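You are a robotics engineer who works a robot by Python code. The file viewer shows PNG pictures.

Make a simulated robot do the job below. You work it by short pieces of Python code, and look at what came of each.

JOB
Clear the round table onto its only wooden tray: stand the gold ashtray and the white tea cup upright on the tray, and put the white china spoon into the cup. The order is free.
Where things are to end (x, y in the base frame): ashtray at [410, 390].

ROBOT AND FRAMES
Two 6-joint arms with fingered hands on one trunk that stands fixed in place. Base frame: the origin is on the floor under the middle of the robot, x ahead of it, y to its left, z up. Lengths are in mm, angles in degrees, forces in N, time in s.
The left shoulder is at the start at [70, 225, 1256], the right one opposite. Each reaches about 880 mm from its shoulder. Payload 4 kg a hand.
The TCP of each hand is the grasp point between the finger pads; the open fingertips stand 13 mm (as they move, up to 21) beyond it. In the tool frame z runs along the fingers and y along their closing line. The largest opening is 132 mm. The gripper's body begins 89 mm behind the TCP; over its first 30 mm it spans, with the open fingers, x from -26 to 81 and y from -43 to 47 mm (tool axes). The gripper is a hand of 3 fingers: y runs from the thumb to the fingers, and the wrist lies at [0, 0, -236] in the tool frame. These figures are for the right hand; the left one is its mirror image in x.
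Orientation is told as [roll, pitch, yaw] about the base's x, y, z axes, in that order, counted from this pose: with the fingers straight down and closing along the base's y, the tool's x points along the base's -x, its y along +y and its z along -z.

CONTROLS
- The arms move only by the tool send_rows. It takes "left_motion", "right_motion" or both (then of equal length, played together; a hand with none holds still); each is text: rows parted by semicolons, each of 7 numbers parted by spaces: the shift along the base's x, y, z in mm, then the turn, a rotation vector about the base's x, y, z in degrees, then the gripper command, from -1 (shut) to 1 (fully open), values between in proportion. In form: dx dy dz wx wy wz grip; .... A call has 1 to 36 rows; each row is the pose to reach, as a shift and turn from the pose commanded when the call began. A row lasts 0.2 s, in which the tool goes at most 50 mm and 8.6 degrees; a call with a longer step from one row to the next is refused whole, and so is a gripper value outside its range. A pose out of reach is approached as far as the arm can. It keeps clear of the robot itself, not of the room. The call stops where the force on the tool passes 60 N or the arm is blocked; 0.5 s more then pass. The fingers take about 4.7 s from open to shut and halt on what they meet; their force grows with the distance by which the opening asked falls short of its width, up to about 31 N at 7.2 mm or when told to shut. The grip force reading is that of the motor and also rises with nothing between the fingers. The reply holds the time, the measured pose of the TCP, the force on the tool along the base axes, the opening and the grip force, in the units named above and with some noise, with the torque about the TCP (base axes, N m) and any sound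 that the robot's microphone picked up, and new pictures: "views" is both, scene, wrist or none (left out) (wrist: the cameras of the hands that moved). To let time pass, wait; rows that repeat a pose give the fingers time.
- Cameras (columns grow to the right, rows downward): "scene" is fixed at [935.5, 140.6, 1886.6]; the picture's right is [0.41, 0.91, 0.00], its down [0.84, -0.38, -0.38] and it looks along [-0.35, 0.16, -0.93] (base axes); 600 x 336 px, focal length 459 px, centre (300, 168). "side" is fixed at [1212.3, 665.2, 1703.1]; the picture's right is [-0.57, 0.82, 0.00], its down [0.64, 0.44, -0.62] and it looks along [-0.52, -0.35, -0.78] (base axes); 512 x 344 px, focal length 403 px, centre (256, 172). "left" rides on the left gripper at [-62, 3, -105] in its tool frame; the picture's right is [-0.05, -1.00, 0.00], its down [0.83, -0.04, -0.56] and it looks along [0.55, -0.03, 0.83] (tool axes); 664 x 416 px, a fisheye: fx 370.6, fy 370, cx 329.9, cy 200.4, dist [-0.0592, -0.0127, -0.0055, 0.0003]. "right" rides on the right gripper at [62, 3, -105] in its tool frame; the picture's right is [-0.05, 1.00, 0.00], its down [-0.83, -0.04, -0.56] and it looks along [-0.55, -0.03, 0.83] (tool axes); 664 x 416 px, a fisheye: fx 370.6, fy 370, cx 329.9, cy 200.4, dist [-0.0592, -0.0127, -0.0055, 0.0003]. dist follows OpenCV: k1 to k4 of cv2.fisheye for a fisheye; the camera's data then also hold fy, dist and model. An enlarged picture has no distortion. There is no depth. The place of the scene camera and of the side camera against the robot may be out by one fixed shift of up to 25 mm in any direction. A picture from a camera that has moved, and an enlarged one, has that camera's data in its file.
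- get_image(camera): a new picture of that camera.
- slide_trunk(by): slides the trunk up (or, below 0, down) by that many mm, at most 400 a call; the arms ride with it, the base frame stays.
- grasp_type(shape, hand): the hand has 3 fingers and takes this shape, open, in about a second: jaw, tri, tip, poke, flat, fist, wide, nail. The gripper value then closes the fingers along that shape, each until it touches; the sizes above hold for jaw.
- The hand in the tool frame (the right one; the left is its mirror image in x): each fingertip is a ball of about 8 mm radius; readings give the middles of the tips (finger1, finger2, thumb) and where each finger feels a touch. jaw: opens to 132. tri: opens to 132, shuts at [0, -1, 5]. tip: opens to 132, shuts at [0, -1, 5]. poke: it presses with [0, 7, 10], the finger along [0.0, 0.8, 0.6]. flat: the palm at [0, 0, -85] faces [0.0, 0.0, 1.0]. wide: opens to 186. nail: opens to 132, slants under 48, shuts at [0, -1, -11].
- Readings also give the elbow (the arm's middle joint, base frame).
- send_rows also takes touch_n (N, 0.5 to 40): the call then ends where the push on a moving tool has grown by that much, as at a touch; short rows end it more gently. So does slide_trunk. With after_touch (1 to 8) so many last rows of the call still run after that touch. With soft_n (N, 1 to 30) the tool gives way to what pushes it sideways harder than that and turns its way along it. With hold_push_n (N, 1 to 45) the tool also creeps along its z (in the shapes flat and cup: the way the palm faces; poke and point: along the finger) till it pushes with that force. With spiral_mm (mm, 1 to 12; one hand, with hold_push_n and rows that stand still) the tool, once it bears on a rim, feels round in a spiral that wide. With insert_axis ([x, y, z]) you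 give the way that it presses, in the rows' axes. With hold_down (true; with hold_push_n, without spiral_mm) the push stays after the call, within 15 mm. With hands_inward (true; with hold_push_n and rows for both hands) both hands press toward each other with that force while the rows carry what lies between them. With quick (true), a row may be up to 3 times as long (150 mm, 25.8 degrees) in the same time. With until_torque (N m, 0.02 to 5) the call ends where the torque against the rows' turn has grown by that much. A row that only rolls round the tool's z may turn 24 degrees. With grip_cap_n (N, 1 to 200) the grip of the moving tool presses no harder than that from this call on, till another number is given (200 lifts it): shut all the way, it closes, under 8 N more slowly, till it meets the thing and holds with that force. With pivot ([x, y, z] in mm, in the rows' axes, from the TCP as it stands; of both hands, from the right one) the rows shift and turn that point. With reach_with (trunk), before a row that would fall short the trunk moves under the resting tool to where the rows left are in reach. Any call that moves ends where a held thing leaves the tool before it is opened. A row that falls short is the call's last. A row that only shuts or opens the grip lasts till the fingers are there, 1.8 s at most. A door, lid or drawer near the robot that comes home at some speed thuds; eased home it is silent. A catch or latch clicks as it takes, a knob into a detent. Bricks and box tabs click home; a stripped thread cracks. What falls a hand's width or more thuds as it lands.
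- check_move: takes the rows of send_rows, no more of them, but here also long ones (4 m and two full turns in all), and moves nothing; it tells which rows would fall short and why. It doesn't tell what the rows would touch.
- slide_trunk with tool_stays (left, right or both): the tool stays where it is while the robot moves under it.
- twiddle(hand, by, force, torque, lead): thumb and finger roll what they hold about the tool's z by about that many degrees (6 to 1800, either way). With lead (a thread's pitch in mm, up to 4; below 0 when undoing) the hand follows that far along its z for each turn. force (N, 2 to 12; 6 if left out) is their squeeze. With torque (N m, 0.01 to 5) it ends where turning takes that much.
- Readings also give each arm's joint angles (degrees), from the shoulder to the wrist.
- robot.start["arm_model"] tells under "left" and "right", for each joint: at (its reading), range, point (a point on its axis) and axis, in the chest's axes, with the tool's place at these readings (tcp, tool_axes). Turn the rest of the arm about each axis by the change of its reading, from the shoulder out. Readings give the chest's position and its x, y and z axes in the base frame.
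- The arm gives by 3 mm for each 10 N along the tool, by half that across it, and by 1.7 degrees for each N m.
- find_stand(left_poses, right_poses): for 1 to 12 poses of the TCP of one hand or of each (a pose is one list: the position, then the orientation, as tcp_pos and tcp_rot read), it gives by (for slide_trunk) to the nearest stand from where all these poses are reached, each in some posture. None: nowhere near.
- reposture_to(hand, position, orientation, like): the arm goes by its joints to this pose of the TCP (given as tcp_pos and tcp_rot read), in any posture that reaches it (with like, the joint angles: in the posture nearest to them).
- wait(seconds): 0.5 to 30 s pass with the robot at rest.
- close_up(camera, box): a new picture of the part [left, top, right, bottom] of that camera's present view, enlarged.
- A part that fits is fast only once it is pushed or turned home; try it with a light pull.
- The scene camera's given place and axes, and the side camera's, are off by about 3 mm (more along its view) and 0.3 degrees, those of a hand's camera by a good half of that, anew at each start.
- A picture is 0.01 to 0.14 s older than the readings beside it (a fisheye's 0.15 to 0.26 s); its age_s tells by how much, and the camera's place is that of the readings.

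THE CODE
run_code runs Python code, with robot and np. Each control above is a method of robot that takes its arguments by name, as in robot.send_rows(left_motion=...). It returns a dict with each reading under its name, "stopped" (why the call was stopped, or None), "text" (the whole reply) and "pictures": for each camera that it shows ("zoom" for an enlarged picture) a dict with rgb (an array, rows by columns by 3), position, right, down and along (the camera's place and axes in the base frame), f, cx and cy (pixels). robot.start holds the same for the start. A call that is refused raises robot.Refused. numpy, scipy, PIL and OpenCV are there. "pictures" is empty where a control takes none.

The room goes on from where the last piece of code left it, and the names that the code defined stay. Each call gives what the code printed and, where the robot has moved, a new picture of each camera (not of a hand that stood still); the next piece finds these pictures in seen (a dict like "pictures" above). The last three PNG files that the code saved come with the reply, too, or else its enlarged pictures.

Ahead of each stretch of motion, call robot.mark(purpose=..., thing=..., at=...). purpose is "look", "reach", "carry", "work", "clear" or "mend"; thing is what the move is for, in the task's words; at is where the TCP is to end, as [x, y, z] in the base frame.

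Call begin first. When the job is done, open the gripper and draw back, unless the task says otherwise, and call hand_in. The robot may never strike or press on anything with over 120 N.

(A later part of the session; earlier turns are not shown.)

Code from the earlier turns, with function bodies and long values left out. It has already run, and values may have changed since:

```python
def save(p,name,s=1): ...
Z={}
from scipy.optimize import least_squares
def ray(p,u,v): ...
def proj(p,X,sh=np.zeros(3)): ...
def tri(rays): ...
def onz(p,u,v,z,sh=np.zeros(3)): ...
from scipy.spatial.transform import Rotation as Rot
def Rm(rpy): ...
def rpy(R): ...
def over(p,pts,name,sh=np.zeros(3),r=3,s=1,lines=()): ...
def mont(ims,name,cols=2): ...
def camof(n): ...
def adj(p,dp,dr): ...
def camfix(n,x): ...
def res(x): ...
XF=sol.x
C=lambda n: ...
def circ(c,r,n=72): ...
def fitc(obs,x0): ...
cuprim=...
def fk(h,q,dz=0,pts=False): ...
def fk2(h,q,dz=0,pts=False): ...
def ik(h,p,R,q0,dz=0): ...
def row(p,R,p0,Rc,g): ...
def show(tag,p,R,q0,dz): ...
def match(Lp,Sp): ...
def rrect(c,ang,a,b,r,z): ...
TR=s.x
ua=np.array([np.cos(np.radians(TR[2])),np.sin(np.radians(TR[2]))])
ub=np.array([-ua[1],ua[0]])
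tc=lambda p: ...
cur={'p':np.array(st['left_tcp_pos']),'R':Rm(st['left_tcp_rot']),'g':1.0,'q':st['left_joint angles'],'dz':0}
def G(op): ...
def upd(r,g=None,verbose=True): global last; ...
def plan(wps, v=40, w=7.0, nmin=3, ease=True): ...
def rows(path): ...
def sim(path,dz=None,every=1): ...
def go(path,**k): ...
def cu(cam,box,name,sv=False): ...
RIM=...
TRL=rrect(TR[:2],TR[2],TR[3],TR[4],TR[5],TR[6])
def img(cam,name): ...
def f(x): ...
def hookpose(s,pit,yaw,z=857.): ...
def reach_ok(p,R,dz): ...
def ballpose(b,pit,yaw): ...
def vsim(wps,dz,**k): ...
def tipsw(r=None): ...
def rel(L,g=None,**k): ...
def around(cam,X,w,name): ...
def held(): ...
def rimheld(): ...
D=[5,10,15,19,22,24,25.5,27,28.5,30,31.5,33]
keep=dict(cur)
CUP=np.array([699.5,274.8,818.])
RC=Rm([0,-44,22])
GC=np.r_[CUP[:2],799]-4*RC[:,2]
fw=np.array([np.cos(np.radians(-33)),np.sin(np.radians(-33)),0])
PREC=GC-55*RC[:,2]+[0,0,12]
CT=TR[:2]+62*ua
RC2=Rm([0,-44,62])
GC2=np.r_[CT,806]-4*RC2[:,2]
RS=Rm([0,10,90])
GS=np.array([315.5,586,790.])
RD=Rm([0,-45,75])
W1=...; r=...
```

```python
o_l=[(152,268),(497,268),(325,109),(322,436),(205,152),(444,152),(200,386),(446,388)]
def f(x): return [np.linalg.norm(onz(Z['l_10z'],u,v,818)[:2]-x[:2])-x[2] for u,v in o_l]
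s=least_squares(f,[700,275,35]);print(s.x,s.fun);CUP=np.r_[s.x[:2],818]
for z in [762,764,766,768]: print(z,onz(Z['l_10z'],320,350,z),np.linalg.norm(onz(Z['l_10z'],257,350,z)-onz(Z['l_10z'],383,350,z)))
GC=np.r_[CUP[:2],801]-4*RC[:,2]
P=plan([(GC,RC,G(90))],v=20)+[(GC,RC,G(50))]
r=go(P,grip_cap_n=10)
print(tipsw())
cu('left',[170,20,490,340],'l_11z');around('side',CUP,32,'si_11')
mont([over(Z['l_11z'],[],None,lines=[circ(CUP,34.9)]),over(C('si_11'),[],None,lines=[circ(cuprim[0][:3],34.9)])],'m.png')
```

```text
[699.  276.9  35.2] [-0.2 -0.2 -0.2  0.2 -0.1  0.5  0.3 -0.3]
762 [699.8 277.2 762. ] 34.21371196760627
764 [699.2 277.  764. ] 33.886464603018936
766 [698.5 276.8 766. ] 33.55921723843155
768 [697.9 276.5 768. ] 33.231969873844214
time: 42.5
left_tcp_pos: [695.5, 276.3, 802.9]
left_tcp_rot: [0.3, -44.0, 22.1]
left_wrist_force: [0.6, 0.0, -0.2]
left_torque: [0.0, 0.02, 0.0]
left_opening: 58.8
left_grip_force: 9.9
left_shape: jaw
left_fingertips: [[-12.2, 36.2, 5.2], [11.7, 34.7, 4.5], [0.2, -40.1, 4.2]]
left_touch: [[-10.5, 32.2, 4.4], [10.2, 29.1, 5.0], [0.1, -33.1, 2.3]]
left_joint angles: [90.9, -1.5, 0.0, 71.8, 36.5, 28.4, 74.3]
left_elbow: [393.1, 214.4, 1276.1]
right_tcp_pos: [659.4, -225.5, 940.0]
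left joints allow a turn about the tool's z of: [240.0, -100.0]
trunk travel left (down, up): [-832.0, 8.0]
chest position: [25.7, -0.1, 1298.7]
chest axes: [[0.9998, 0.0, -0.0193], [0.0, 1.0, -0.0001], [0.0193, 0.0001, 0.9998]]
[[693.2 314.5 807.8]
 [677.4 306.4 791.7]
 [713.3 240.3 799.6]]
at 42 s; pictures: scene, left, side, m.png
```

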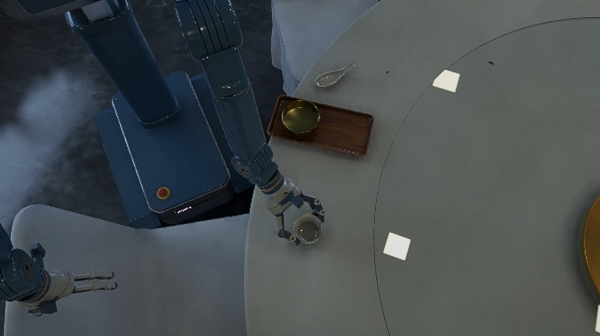

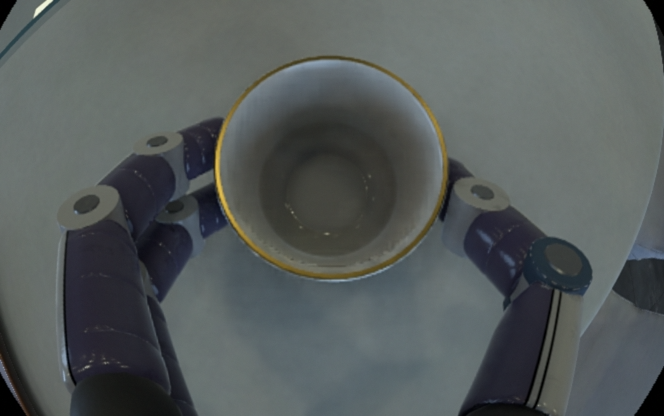

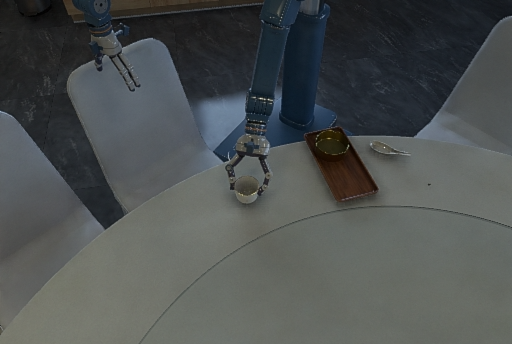

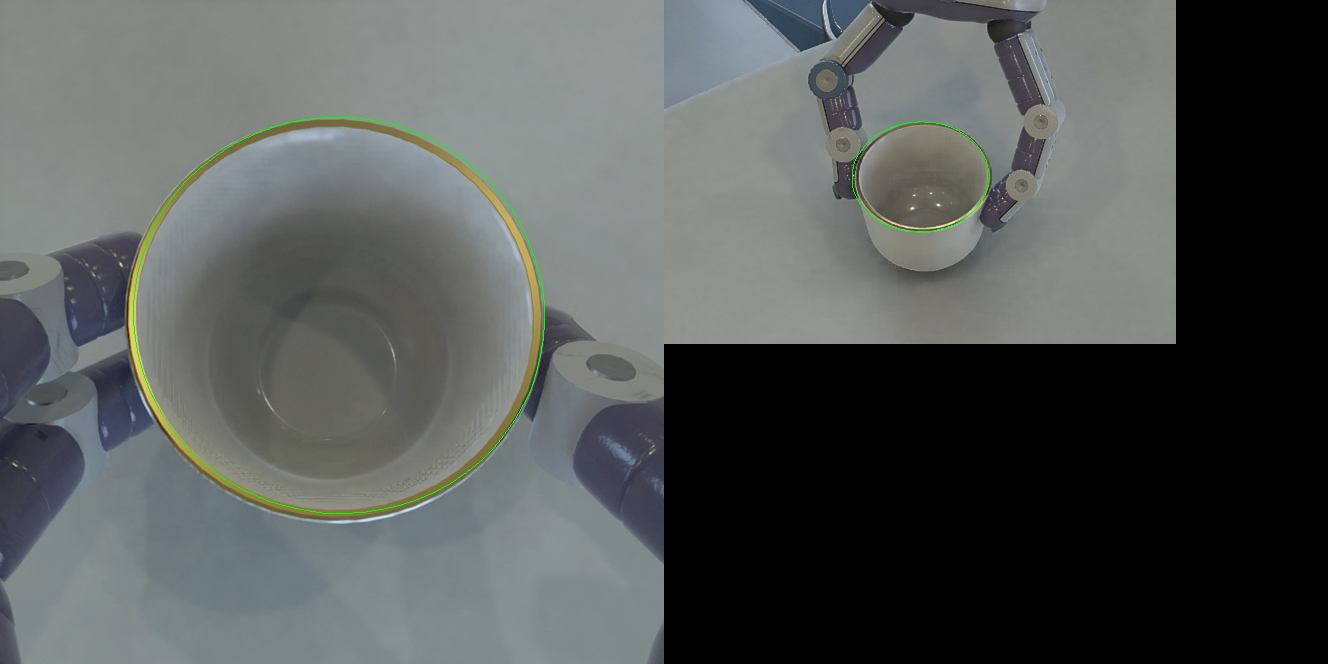

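```python
c0=np.array([698.3,277.2,818]);cT=cur['R'].T@(c0-cur['p']);upT=cur['R'].T@np.array([0,0,1.])
def yawed(R,a): return Rot.from_euler('z',a,degrees=True).as_matrix()@R
RC2=yawed(cur['R'],38);CT=TR[:2]+62*ua
pC=np.r_[CT,825]-RC2@cT
robot.mark(purpose='carry',thing='white tea cup',at=[round(float(x)) for x in pC])
g=cur['g']
P=plan([(cur['p']+[-8,8,32],cur['R'],g),(np.array([585,385,852]),yawed(cur['R'],20),g),(pC+[0,0,24],RC2,g)],v=32)
for p,R,_ in P:
    c=p+R@cT;print(c-[0,0,58],tc(c),round(np.linalg.norm(c[:2]-[1107.7,1019.2])-690-35))
t=robot.check_move(left_motion=rows(P+[(pC,RC2,g)]))['text'];print(t)
if t.startswith('every'):
    r=go(P)
    img('left','l_12');print(held(),tc(held()))
    over(Z['l_12'],[],'a.png',s=1.5,lines=[TRL,circ(held(),35.2)])
```

```text
[696.9 278.6 769.6] [  37.2 -296.2] 122
[692.6 282.9 788.3] [  37.9 -290.1] 120
[674.1 301.5 799.3] [  40.7 -264.1] 114
[653.4 322.2 803.9] [  43.8 -235. ] 107
[632.4 343.  806.7] [  46.9 -205.6] 102
[611.2 363.7 808.4] [  49.8 -176.1] 97
[589.9 384.3 809.1] [  52.4 -146.6] 94
[568.4 404.7 808.5] [  54.8 -117. ] 93
[546.7 424.9 806.3] [ 56.9 -87.5] 92
[525.  444.8 802.6] [ 58.8 -58.1] 93
[503.4 464.5 797.5] [ 60.5 -28.9] 95
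[489.  477.3 793.3] [61.5 -9.6] 97
[481.8 483.7 791. ] [62.  0.] 99
every row is in reach
left fingertips at the last pose, as now bent (base frame): [[454.0, 510.0, 815.0], [447.0, 494.0, 798.0], [516.0, 463.0, 807.0]]
time: 45.5
left_tcp_pos: [482.0, 479.7, 833.9]
left_tcp_rot: [-0.3, -44.1, 60.3]
left_wrist_force: [0.2, -0.1, -0.9]
left_torque: [0.02, -0.01, -0.01]
left_opening: 58.8
left_grip_force: 9.9
left_shape: jaw
left_fingertips: [[-11.9, 37.7, 4.6], [11.8, 36.0, 4.9], [0.2, -40.1, 4.2]]
left_touch: [[-10.7, 32.1, 4.1], [10.3, 29.6, 4.9], [0.5, -32.1, 2.8]]
left_joint angles: [101.9, 24.9, 0.0, 105.2, 35.9, 51.2, 89.6]
left_elbow: [363.0, 360.2, 1330.0]
right_tcp_pos: [659.0, -225.3, 939.9]
left joints allow a turn about the tool's z of: [260.0, -80.0]
trunk travel left (down, up): [-832.0, 8.0]
chest position: [25.6, 0.3, 1298.7]
chest axes: [[0.9998, 0.0, -0.0192], [0.0, 1.0, -0.0004], [0.0192, 0.0004, 0.9998]]
[483.5 482.2 849. ] [61.9 -2.4]
at 45 s; pictures: scene, left, side, a.png
```

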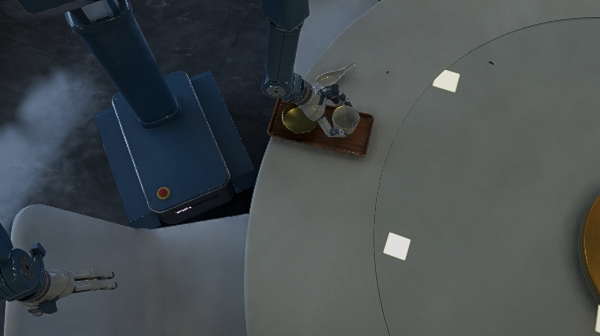

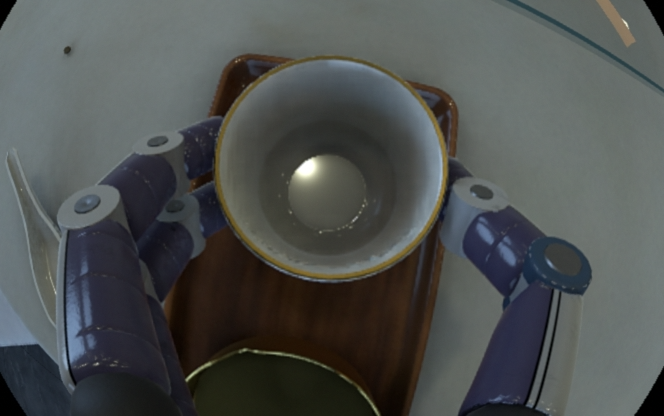

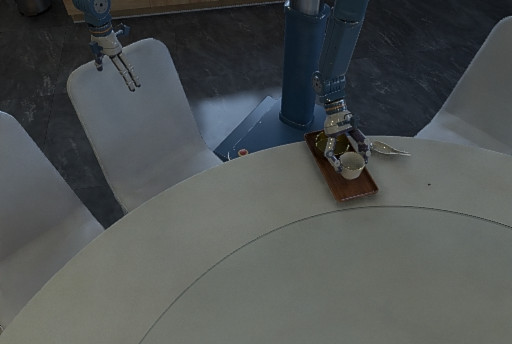

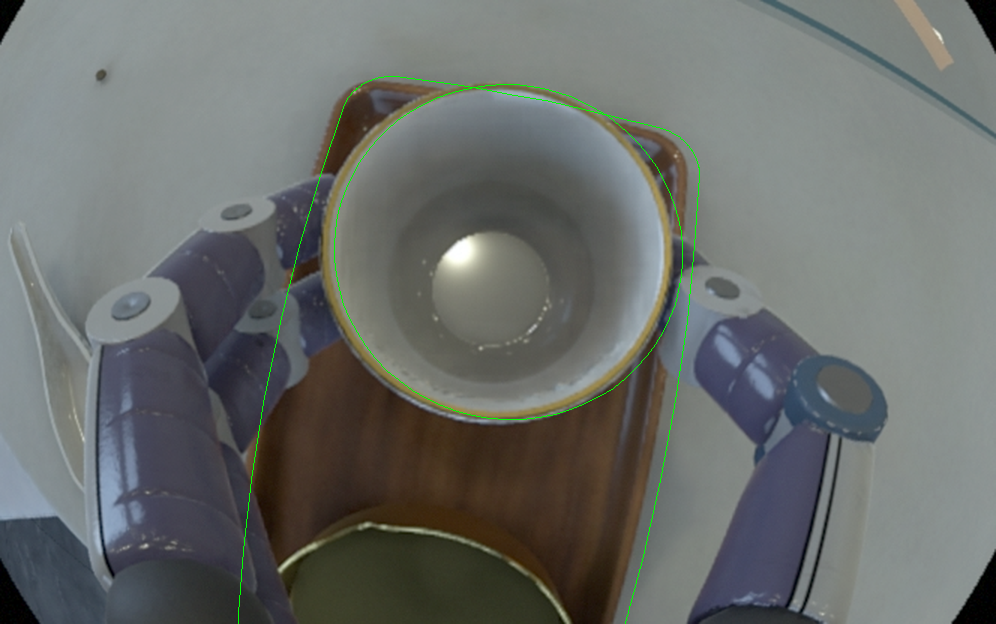

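```python
D=[5,10,15,19,21.5,23,24.5,26,27.5,29,30.5]
r=rel([[0,0,-d] for d in D],touch_n=3)
print(held(),tc(held()),tipsw())
img('left','l_13');cu('left',[0,110,70,340],'l_sp3')
around('scene',[400,500,780],55,'sc_9');around('side',[400,500,780],48,'si_9')
over(Z['l_13'],[XF[21:24]],'a.png',s=1.5,lines=[TRL,circ(held(),35.2),RIM])
mont([over(C(n),[],None,s=1.3,lines=[TRL,RIM,circ(held(),35.2)]) for n in ['sc_9','si_9']],'m.png')
```

```text
time: 47.9
left_tcp_pos: [481.3, 480.4, 809.4]
left_tcp_rot: [-0.3, -44.1, 60.3]
left_wrist_force: [0.0, 0.3, -0.1]
left_torque: [0.0, 0.02, 0.02]
left_opening: 58.8
left_grip_force: 9.9
left_shape: jaw
left_fingertips: [[-11.9, 37.7, 4.6], [11.8, 36.0, 4.9], [0.2, -40.1, 4.2]]
left_touch: [[-10.8, 31.5, 3.4], [10.4, 29.9, 5.2], [0.6, -33.2, 3.7]]
left_joint angles: [97.0, 22.6, 0.0, 100.8, 36.0, 49.8, 92.3]
left_elbow: [369.4, 349.2, 1305.2]
right_tcp_pos: [659.2, -225.4, 939.6]
left joints allow a turn about the tool's z of: [260.0, -80.0]
trunk travel left (down, up): [-832.0, 8.0]
chest position: [25.9, 0.0, 1298.7]
chest axes: [[0.9998, 0.0, -0.0195], [0.0, 1.0, -0.0001], [0.0195, 0.0001, 0.9998]]
stopped in row 10 (left hand): the force on the tool changed by as much as was asked; the commanded pose now lies on the row's line, as far along as the tool got
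[482.8 482.9 824.5] [62.  -1.4] [[454.5 509.4 814.2]
 [447.6 493.9 797.5]
 [517.5 462.8 806.4]]
at 48 s; pictures: scene, left, side, a.png, m.png
```

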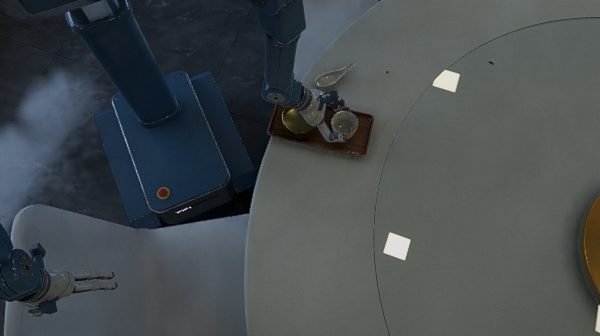

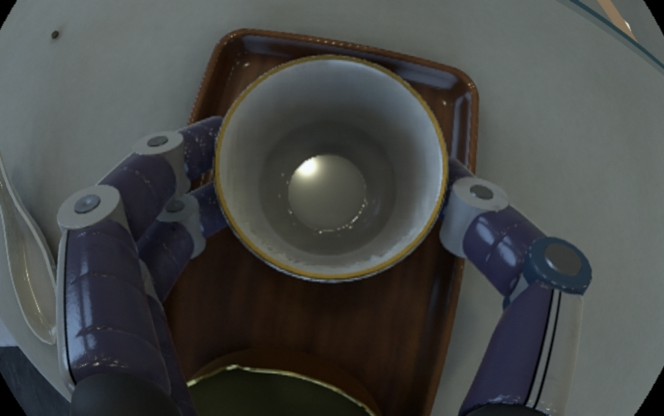

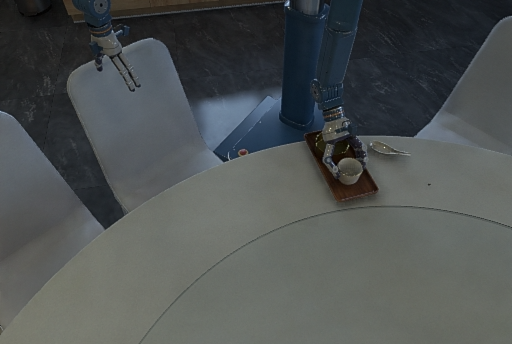

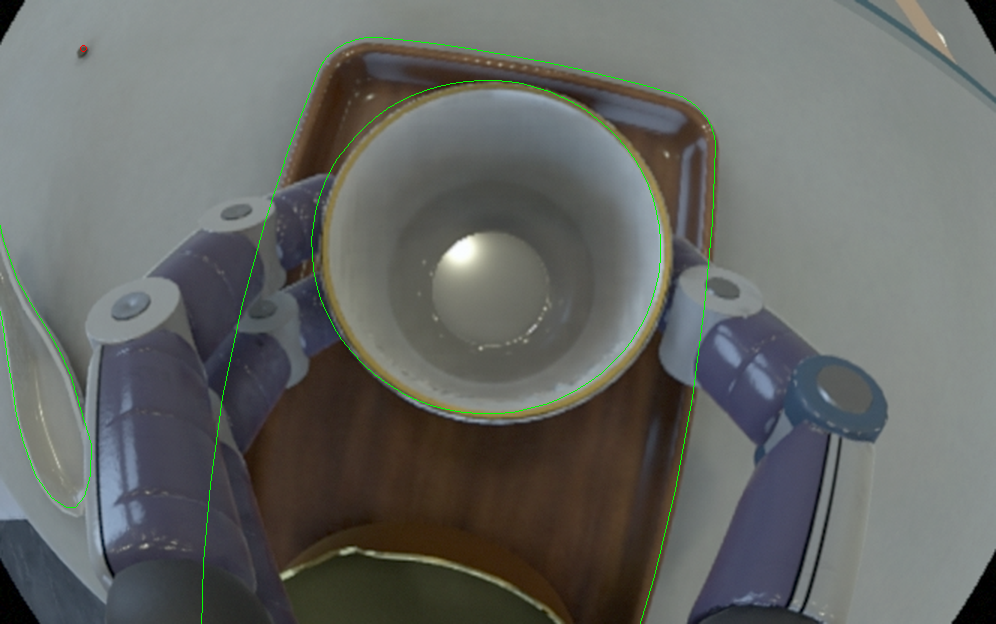

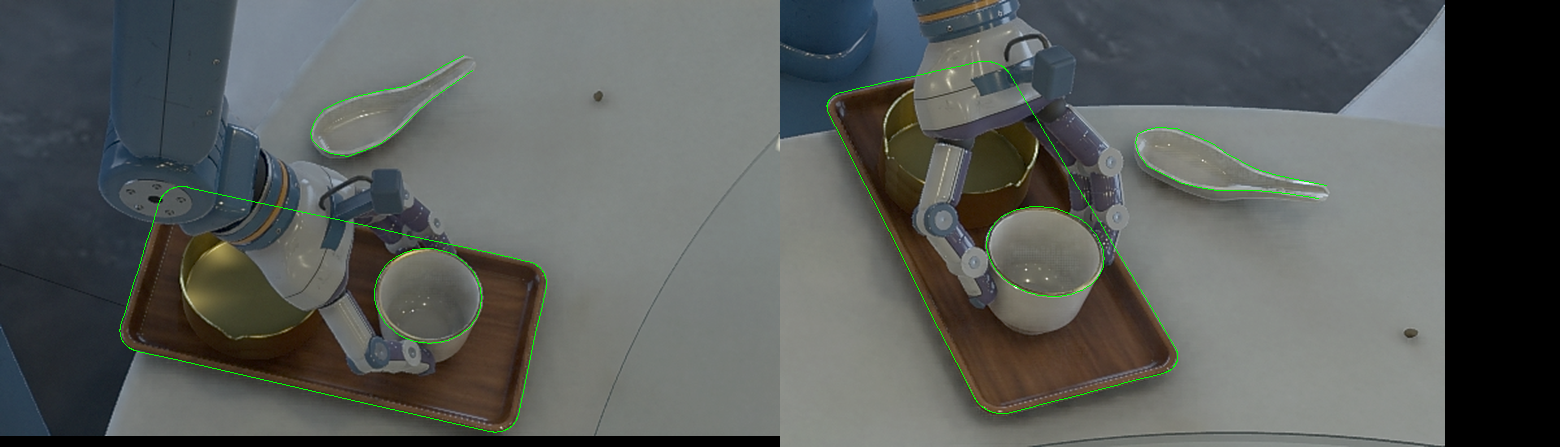

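```python
prof=np.array([[0,16],[0,9],[4,3],[10,0],[55,0],[78,10],[90,17],[106,24],[125,34],[127,38]],float)
PROF=np.c_[np.full(len(prof),315.6),479.3+prof[:,0],760+prof[:,1]]
mont([over(Z['l_sp3'],RIM,None,r=2,lines=[PROF]),over(C('si_sp'),RIM,None,r=2,lines=[PROF]),over(Z['l_sp2'],RIM,None,r=2,lines=[PROF])],'m.png',3)
keep=dict(cur)
RS=Rm([0,-17,90]);TIP=np.array([315.3,582,787.5]);GS=TIP-4.6*RS[:,2]
W2=[(cur['p']-12*cur['R'][:,2]+[0,0,40],cur['R'],G(84)),(np.array([405,525,858]),Rm([0,-32,76]),G(62)),(GS+[18,-7,26],RS,G(42))]
vsim(W2,43,v=30);vsim([(GS,RS,0)],43)
RD=Rm([0,-72,75])
vsim([(GS+[15,0,25],RS,0),(np.array([420,560,890]),Rm([0,-50,82]),0),(np.r_[CT+[7,27],935],RD,0),(np.r_[CT+[7,27],866],RD,0)],43)
cur.update(keep)
print(robot.check_move(left_motion=rows(plan(W2+[(GS,RS,0)],v=30)))['text'])
print(robot.check_move(left_motion=rows(plan(W2[:2]+[(GS-25*RS[:,2],RS,0),(GS,RS,0)],v=30)))['text'])
```

```text
0 [481.2 478.1 818.2] [ -0.3 -44.1  60.3] q [ 98.5  22.9   0.  102.4  36.3  50.3  91.7] 0.0
2 [476.  473.5 858. ] [ -0.4 -43.4  61.3] q [106.6  25.9   0.  109.7  37.7  52.   87.8] 0.0
4 [436.8 501.5 858. ] [ -0.6 -36.5  70.4] q [111.7  37.8   0.  111.2  41.7  47.8  80.3] 0.0
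6 [392.7 533.6 856.4] [ -0.3 -29.5  78.5] q [119.1  56.    0.  111.4  46.5  47.2  65.1] 0.0
8 [351.9 561.3 833.7] [ -0.4 -21.   86.4] q [125.9  75.1   0.  106.6  53.6  46.4  46.6] 0.0
10 [333.3 573.7 817.9] [ -0. -17.  90.] q [127.9  82.1   0.  102.7  58.4  45.6  38.2] 0.0

0 [328.8 575.4 811.4] [ -0. -17.  90.] q [125.   80.1   0.  102.1  58.1  42.7  40.5] 0.0
2 [315.3 580.7 791.9] [  0. -17.  90.] q [116.7  74.8   0.  100.   56.   35.1  47.9] 0.0

0 [321.5 580.7 803.1] [  0. -17.  90.] q [122.4  79.2   0.  101.   57.4  40.   41.9] 0.0
2 [353.1 579.  840.7] [ -0.5 -25.2  88.2] q [125.2  73.8   0.  106.   51.3  48.9  50.7] 0.0
4 [387.8 570.9 867.8] [ -0.7 -38.3  85.2] q [116.4  53.7   0.  108.9  46.9  53.9  72.3] 0.0
6 [424.3 558.2 893.1] [ -0.1 -51.4  81.7] q [110.   36.5   0.  108.1  50.3  61.5  83.7] 0.0
8 [474.3 523.  925.9] [ -0.7 -64.2  78.1] q [105.7  19.5   0.  104.9  59.1  69.   88.7] 0.0
10 [488.8 510.7 904.5] [ -0. -72.  75.] q [96.2 12.6  0.  97.  62.1 73.9 91.3] 0.0
12 [488.8 510.7 866. ] [ -0. -72.  75.] q [89.2 11.1  0.  89.7 63.4 72.4 91.6] 0.0

every row is in reach
left fingertips at the last pose, as now bent (base frame): [[276.0, 594.0, 790.0], [278.0, 571.0, 783.0], [354.0, 582.0, 787.0]]
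every row is in reach
left fingertips at the last pose, as now bent (base frame): [[276.0, 594.0, 790.0], [278.0, 571.0, 783.0], [354.0, 582.0, 787.0]]
at 48 s; pictures: scene, side, m.png
```

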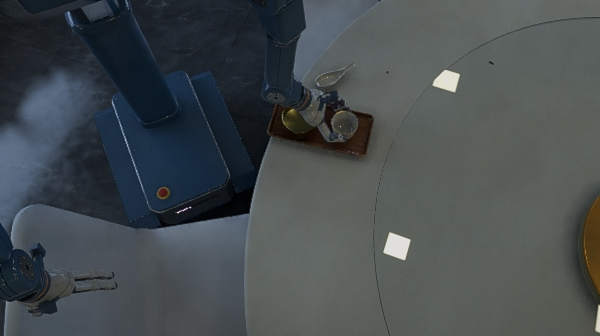

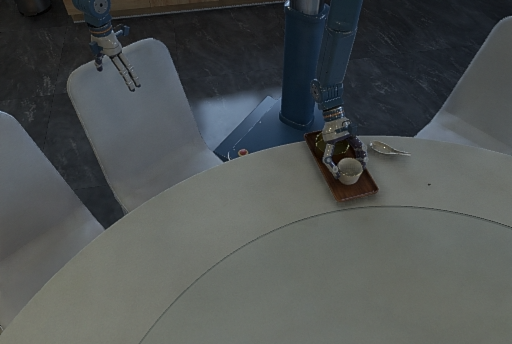

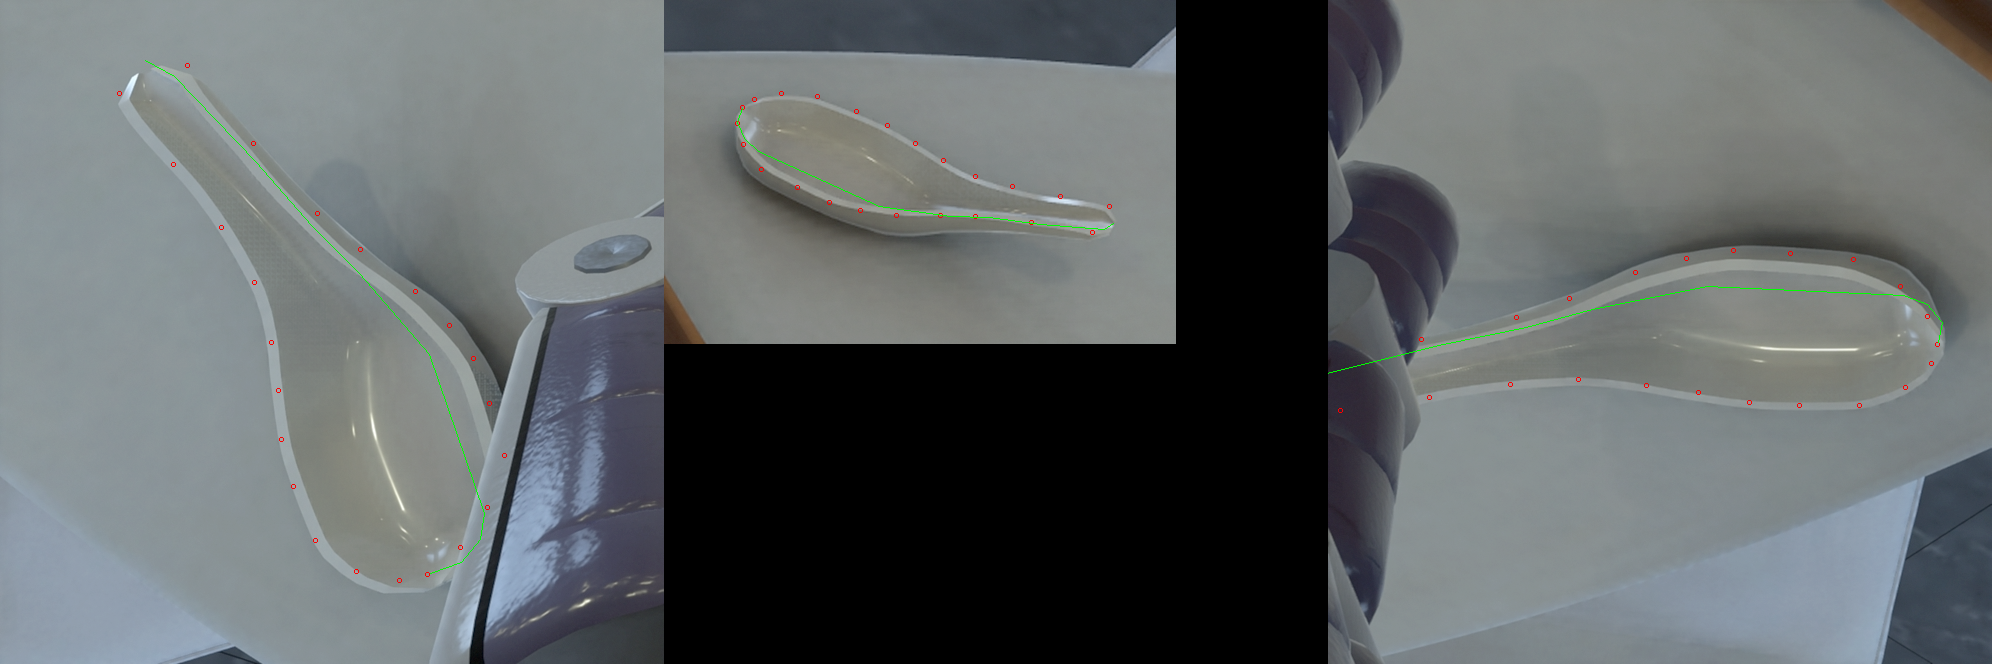

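```python
CUP2=held().copy()
robot.mark(purpose='clear',thing='white tea cup',at=[round(float(x)) for x in W2[0][0]])
r=rel([[0,0,0,0,0,0,G(92)]])
if r['left_opening']>85:
    RS=Rm([0,-18,90]);GS=TIP-4.6*RS[:,2]
    robot.mark(purpose='reach',thing='white china spoon',at=[round(float(x)) for x in GS])
    W2=[(cur['p']-12*cur['R'][:,2]+[0,0,40],cur['R'],G(92)),(np.array([405,525,856]),Rm([0,-32,76]),G(66)),(GS+[8,-8,24],RS,G(42))]
    r=go(plan(W2,v=27))
    print(tipsw())
    img('left','l_14');cu('left',[220,90,440,310],'l_14z')
    around('side',[316,560,790],42,'si_14')
    mont([over(Z['l_14'],RIM,None,r=2),over(Z['l_14z'],np.vstack([RIM,XF[24:27]]),None,r=2),over(C('si_14'),np.vstack([RIM,tipsw()]),None,r=2)],'m.png',3)
```

```text
time: 49.9
left_tcp_pos: [481.4, 481.1, 808.3]
left_tcp_rot: [-0.4, -44.1, 60.2]
left_wrist_force: [-0.7, 0.2, 0.6]
left_mean force: [-0.03, 0.1, -0.16]
left_torque: [0.0, 0.02, 0.0]
left_opening: 90.4
left_grip_force: 0.2
left_shape: jaw
left_fingertips: [[-11.4, 54.0, 6.0], [12.4, 54.1, 5.3], [0.0, -55.4, 4.3]]
left_joint angles: [96.9, 22.9, 0.0, 101.0, 35.6, 50.0, 92.5]
left_elbow: [369.0, 349.9, 1306.2]
right_tcp_pos: [659.1, -225.5, 939.9]
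left joints allow a turn about the tool's z of: [260.0, -80.0]
trunk travel left (down, up): [-832.0, 8.0]
chest position: [25.6, -0.1, 1298.7]
chest axes: [[0.9998, 0.0, -0.0192], [0.0, 1.0, 0.0], [0.0192, 0.0, 0.9998]]
time: 53.5
left_tcp_pos: [322.0, 573.9, 815.4]
left_tcp_rot: [1.4, -18.3, 89.9]
left_wrist_force: [-0.7, 0.4, 0.6]
left_torque: [0.02, 0.0, 0.03]
left_opening: 42.0
left_grip_force: 0.0
left_shape: jaw
left_fingertips: [[-11.4, 26.9, 5.6], [11.6, 27.6, 5.3], [-0.4, -31.3, 3.6]]
left_joint angles: [127.3, 82.5, 0.0, 103.9, 56.3, 47.8, 40.4]
left_elbow: [120.1, 547.0, 1300.6]
right_tcp_pos: [658.7, -224.4, 940.1]
left joints allow a turn about the tool's z of: [210.0, -120.0]
trunk travel left (down, up): [-832.0, 8.0]
chest position: [25.3, 0.0, 1298.7]
chest axes: [[0.9998, 0.0, -0.019], [0.0, 1.0, -0.0001], [0.019, 0.0001, 0.9998]]
[[295.  586.3 814.3]
 [294.3 564.4 807.4]
 [353.2 575.6 811.4]]
at 54 s; pictures: scene, left, side, m.png
```

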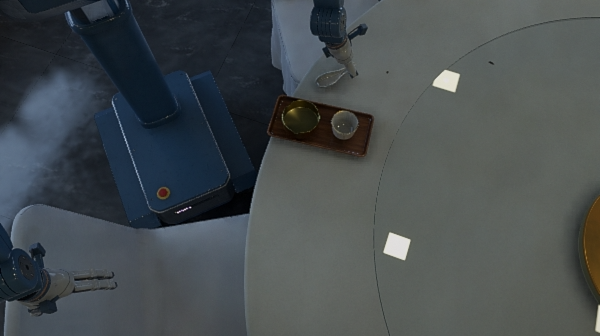

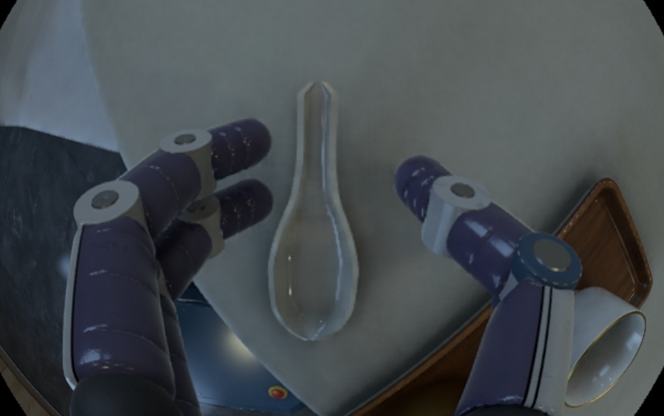

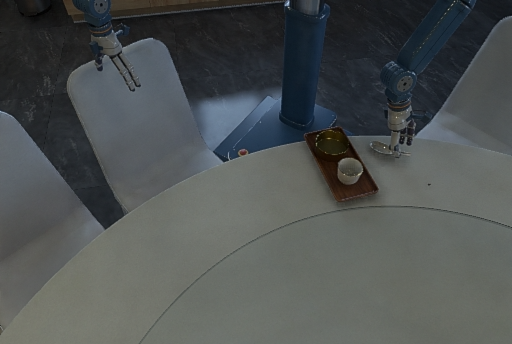

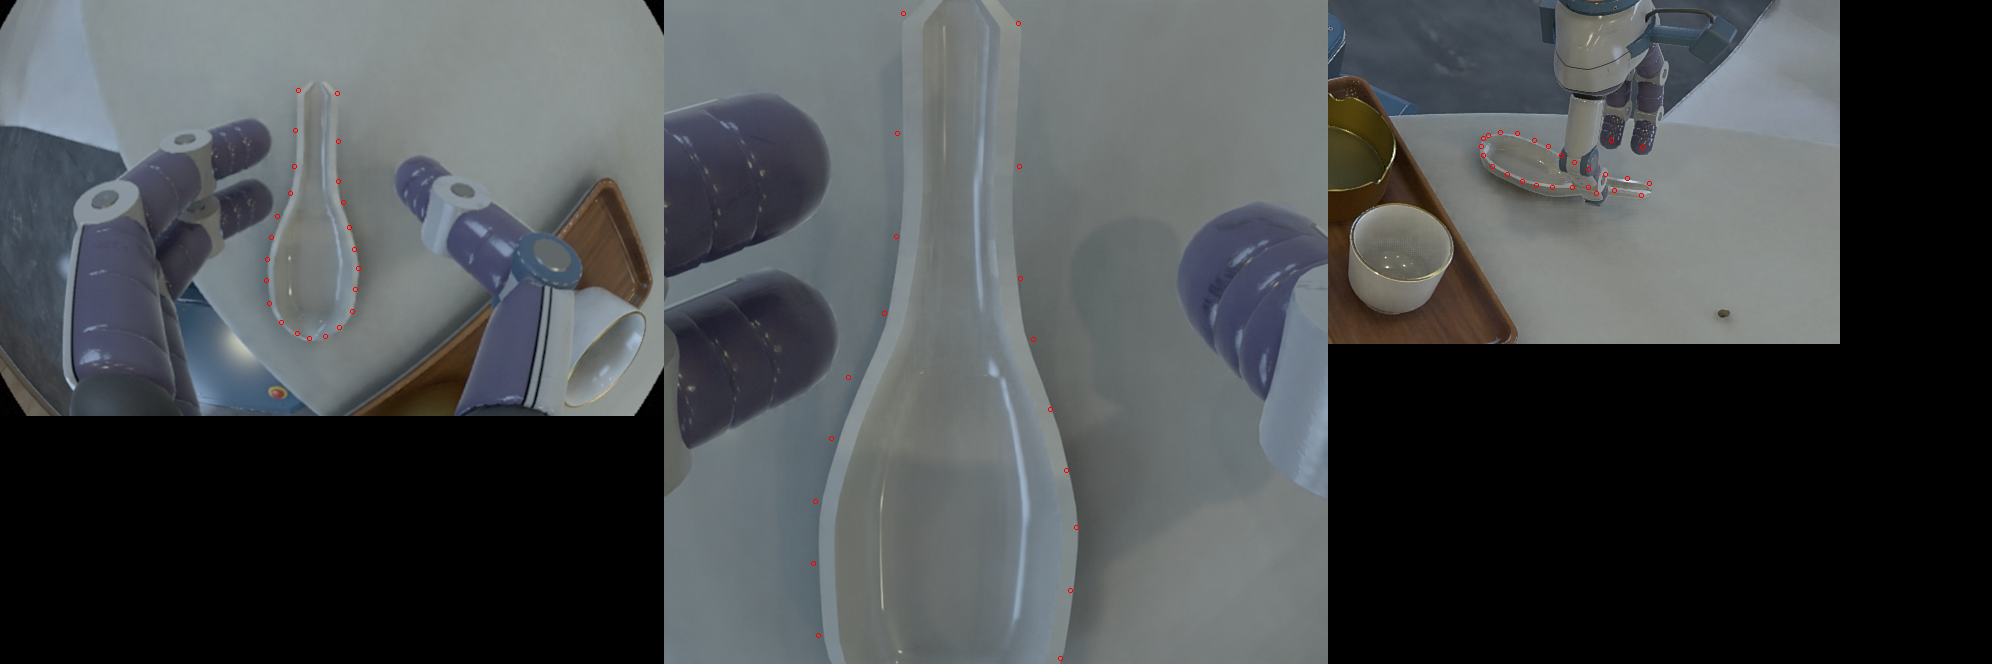

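```python
d=np.array([-8.5,7.3,-23.8])
L=[list(d*k)+[0,0,0,G(42-8*k)] for k in [0.2,0.55,0.85,1.0]]+[list(d)+[0,0,0,-1]]
r=rel(L,grip_cap_n=9)
print(tipsw())
img('left','l_15');cu('left',[230,70,430,270],'l_15z')
around('side',[316,560,790],36,'si_15')
mont([over(Z['l_15'],RIM,None,r=2),over(Z['l_15z'],np.vstack([RIM,XF[24:27]]),None,r=2),over(C('si_15'),np.vstack([RIM]),None,r=2)],'m.png',3)
```

```text
time: 56.7
left_tcp_pos: [313.7, 579.4, 792.4]
left_tcp_rot: [0.6, -18.2, 90.2]
left_wrist_force: [-0.3, -0.1, 0.0]
left_torque: [-0.04, -0.01, 0.02]
left_opening: 11.3
left_grip_force: 9.5
left_shape: jaw
left_fingertips: [[-11.9, 12.2, 5.0], [11.9, 13.2, 5.1], [-0.5, -15.1, 4.2]]
left_touch: [[-11.9, 6.5, 2.8], [11.9, 7.4, 4.0], [0.9, -8.5, 4.2]]
left_joint angles: [116.1, 73.8, 0.0, 100.7, 54.9, 36.2, 50.3]
left_elbow: [162.7, 532.9, 1314.4]
right_tcp_pos: [659.0, -224.5, 939.9]
left joints allow a turn about the tool's z of: [220.0, -120.0]
trunk travel left (down, up): [-832.0, 8.0]
chest position: [25.6, -0.2, 1298.7]
chest axes: [[0.9998, 0.0, -0.0193], [0.0, 1.0, 0.0001], [0.0193, -0.0001, 0.9998]]
[[301.4 592.2 791.5]
 [300.5 569.6 784. ]
 [328.7 581.3 788.4]]
at 57 s; pictures: scene, left, side, m.png
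```

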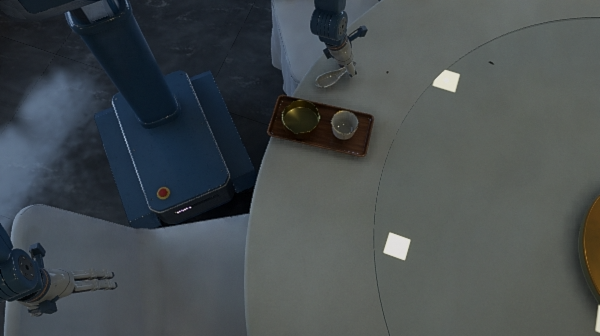

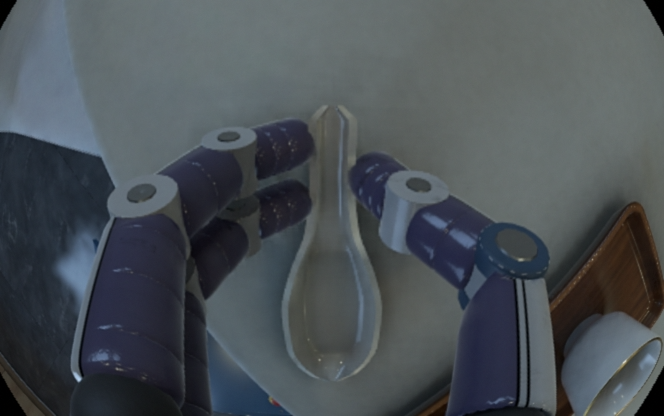

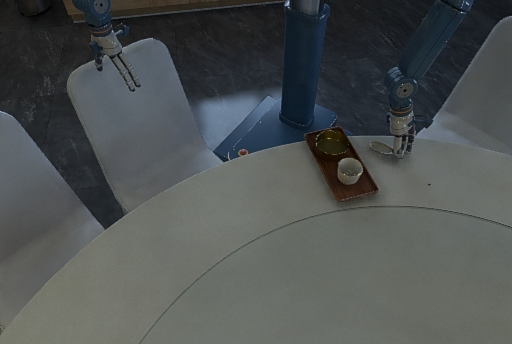

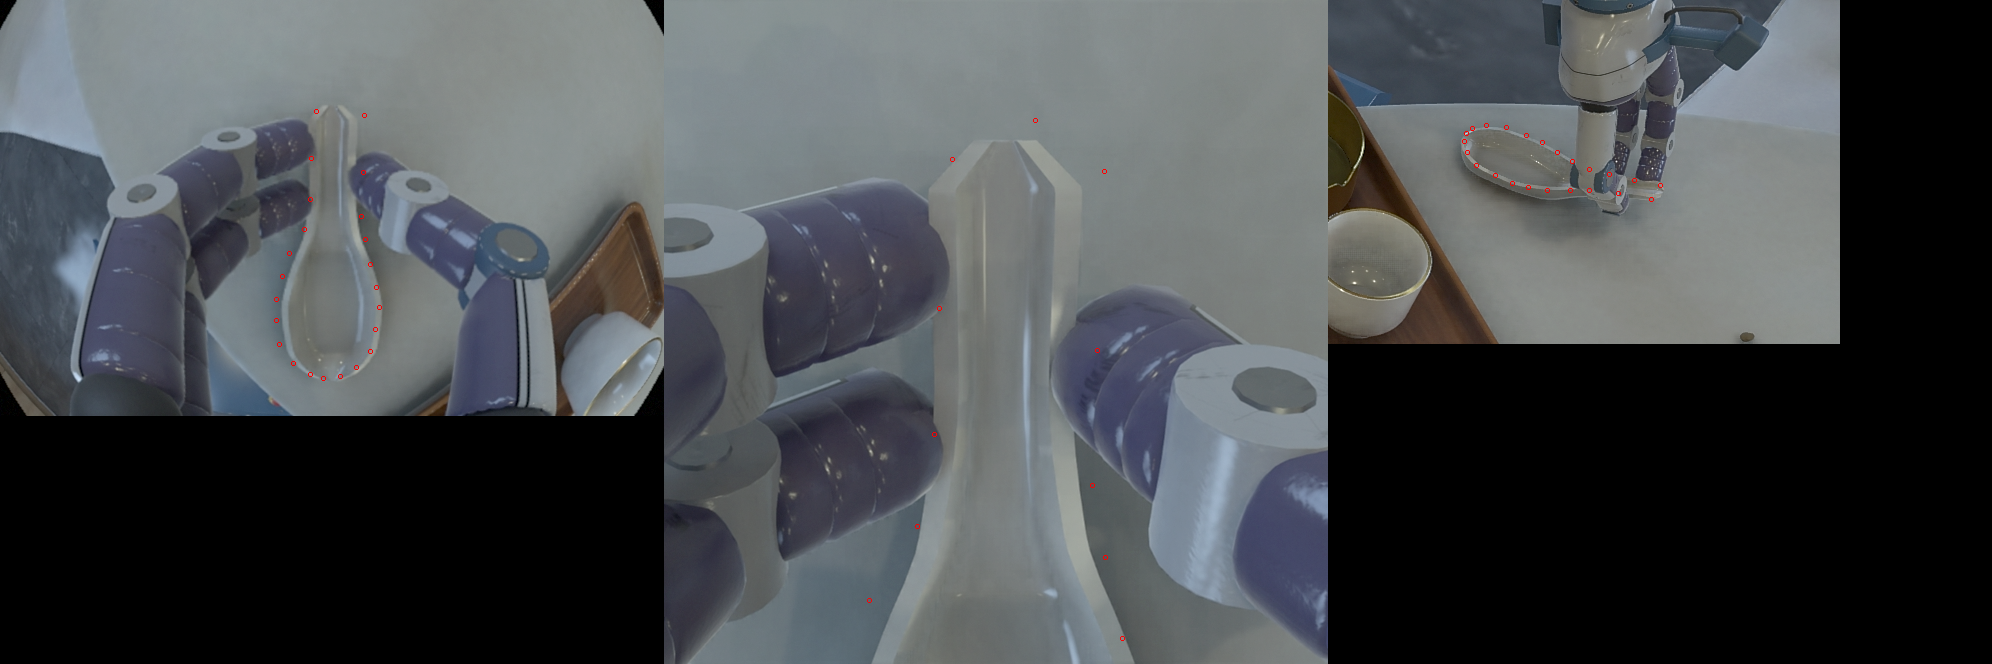

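```python
Rz=Rot.from_euler('z',2.3,degrees=True).as_matrix();pv=np.array([315.6,565,0])
toT=lambda X:((np.array(X)-pv)@Rz.T+pv-cur['p'])@cur['R']
RIMT=toT(RIM);PROFT=toT(PROF)
W=lambda X,p=None,R=None:(cur['p'] if p is None else p)+X@(cur['R'] if R is None else R).T
robot.mark(purpose='carry',thing='white china spoon',at=[489,510,866])
r=go(plan([(cur['p']+[8,0,14],cur['R'],-1),(cur['p']+[32,0,40],Rm([0,-24,89]),-1)],v=20))
img('left','l_16');cu('left',[230,70,430,270],'l_16z')
around('side',[345,560,820],36,'si_16')
mont([over(Z['l_16'],W(RIMT),None,r=2),over(Z['l_16z'],W(RIMT),None,r=2),over(C('si_16'),W(RIMT),None,r=2)],'m.png',3)
```

```text
time: 58.0
left_tcp_pos: [345.9, 578.8, 833.4]
left_tcp_rot: [0.5, -24.1, 88.9]
left_wrist_force: [-0.1, -0.5, 0.5]
left_torque: [0.03, 0.0, -0.02]
left_opening: 11.3
left_grip_force: 8.9
left_shape: jaw
left_fingertips: [[-11.9, 12.2, 5.0], [11.9, 13.2, 5.1], [-0.5, -15.1, 4.2]]
left_touch: [[-11.3, 6.0, 1.9], [12.4, 6.8, 4.5], [1.4, -8.2, 3.2]]
left_joint angles: [123.5, 73.0, 0.0, 104.9, 53.4, 47.0, 50.5]
left_elbow: [165.2, 534.4, 1325.3]
right_tcp_pos: [659.0, -224.3, 940.0]
left joints allow a turn about the tool's z of: [220.0, -110.0]
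trunk travel left (down, up): [-832.0, 8.0]
chest position: [25.6, 0.0, 1298.7]
chest axes: [[0.9998, 0.0, -0.0192], [0.0, 1.0, -0.0001], [0.0192, 0.0001, 0.9998]]
at 58 s; pictures: scene, left, side, m.png
```

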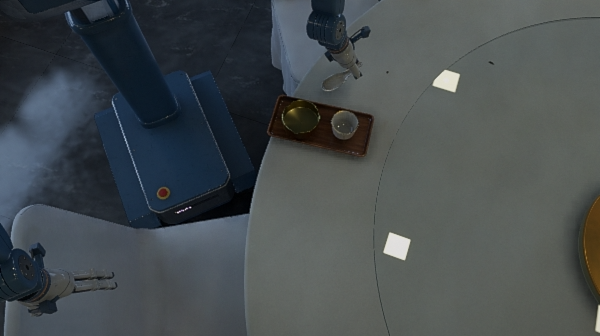

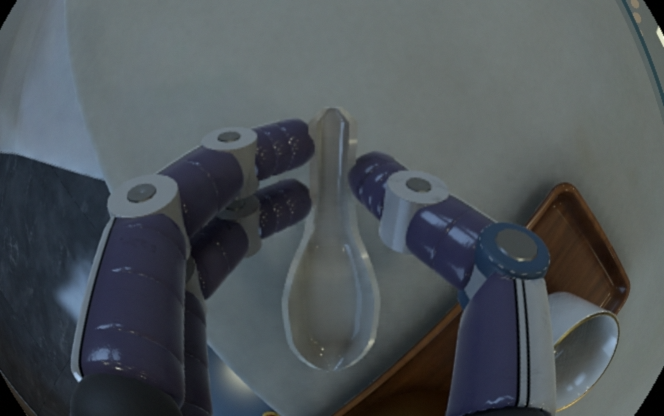

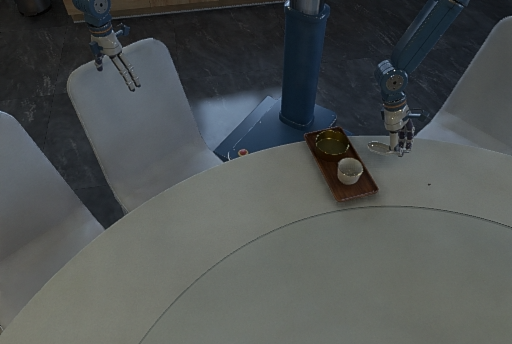

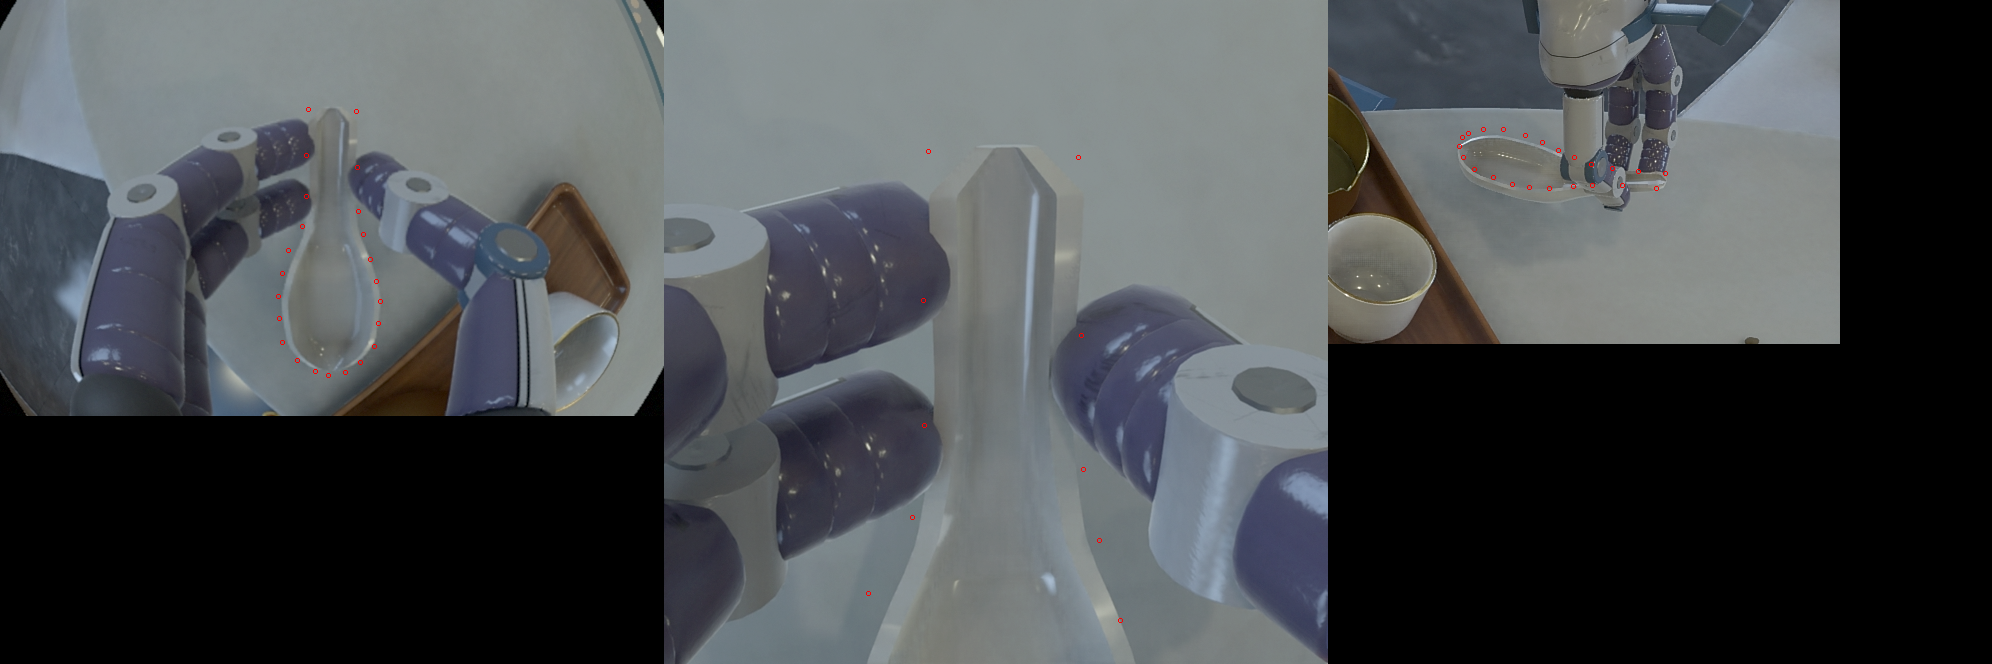

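```python
pin=np.array([0,-1,4.5]);Ry=Rot.from_euler('y',-3,degrees=True).as_matrix()
print(PROFT[0],(PROFT[0]-pin)@Ry.T+pin)
RIMT=(RIMT-pin)@Ry.T+pin;PROFT=(PROFT-pin)@Ry.T+pin
psi=78;RD=Rm([0,-69,psi]);ed=np.array([np.cos(np.radians(psi)),np.sin(np.radians(psi)),0])
nose=CUP2-20*ed
pD=nose-RD@PROFT[0];pD[2]+=771.5-W(PROFT,pD,RD)[:,2].min()
print(pD,'\n',np.c_[(W(PROFT,pD,RD)-CUP2)@ed,(W(PROFT,pD,RD)-CUP2)@np.cross([0,0,1],ed),W(PROFT,pD,RD)[:,2]])
P=plan([(np.array([415,562,895]),Rm([0,-48,84]),-1),(pD+[0,0,68],RD,-1)],v=26,w=6)
ALL=np.vstack([RIMT,PROFT])
for p,R,_ in P:
    X=W(ALL,p,R);print(X[np.argmin(X[:,2])],round(np.linalg.norm(X[:,:2]-CUP2[:2],axis=1).min()-35),round(np.linalg.norm(X[:,:2]-[409,391],axis=1).min()-50))
t=robot.check_move(left_motion=rows(P+[(pD,RD,-1)]))['text'];print(t)
```

```text
[100.2  -4.8 -15.7] [101.1  -4.8 -10.5]
[483.5 509.3 866.6] 
 [[-20.   -0.  776. ]
 [-14.4  -0.1 771.8]
 [ -7.1   0.  771.5]
 [ -1.2   0.2 774.6]
 [ 25.4   1.7 810.8]
 [ 30.9   2.5 835.3]
 [ 32.3   3.  849.1]
 [ 36.1   3.6 866.1]
 [ 39.3   4.4 887.4]
 [ 37.2   4.5 891.3]]
[353.7 496.  790.2] 74 55
[363.5 498.2 795.8] 65 52
[378.7 500.6 803.7] 50 48
[394.6 502.1 811. ] 35 46
[410.5 496.6 817.2] 19 45
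[427.7 496.1 823.2] 2 45
[445.8 491.4 829.1] -17 45
[463.6 484.2 834.5] -32 45
[475.4 478.7 837.9] -28 47
[481.4 475.9 839.5] -34 48
every row is in reach
left fingertips at the last pose, as now bent (base frame): [[473.0, 522.0, 875.0], [471.0, 513.0, 853.0], [499.0, 510.0, 864.0]]
at 58 s; pictures: scene, side
```

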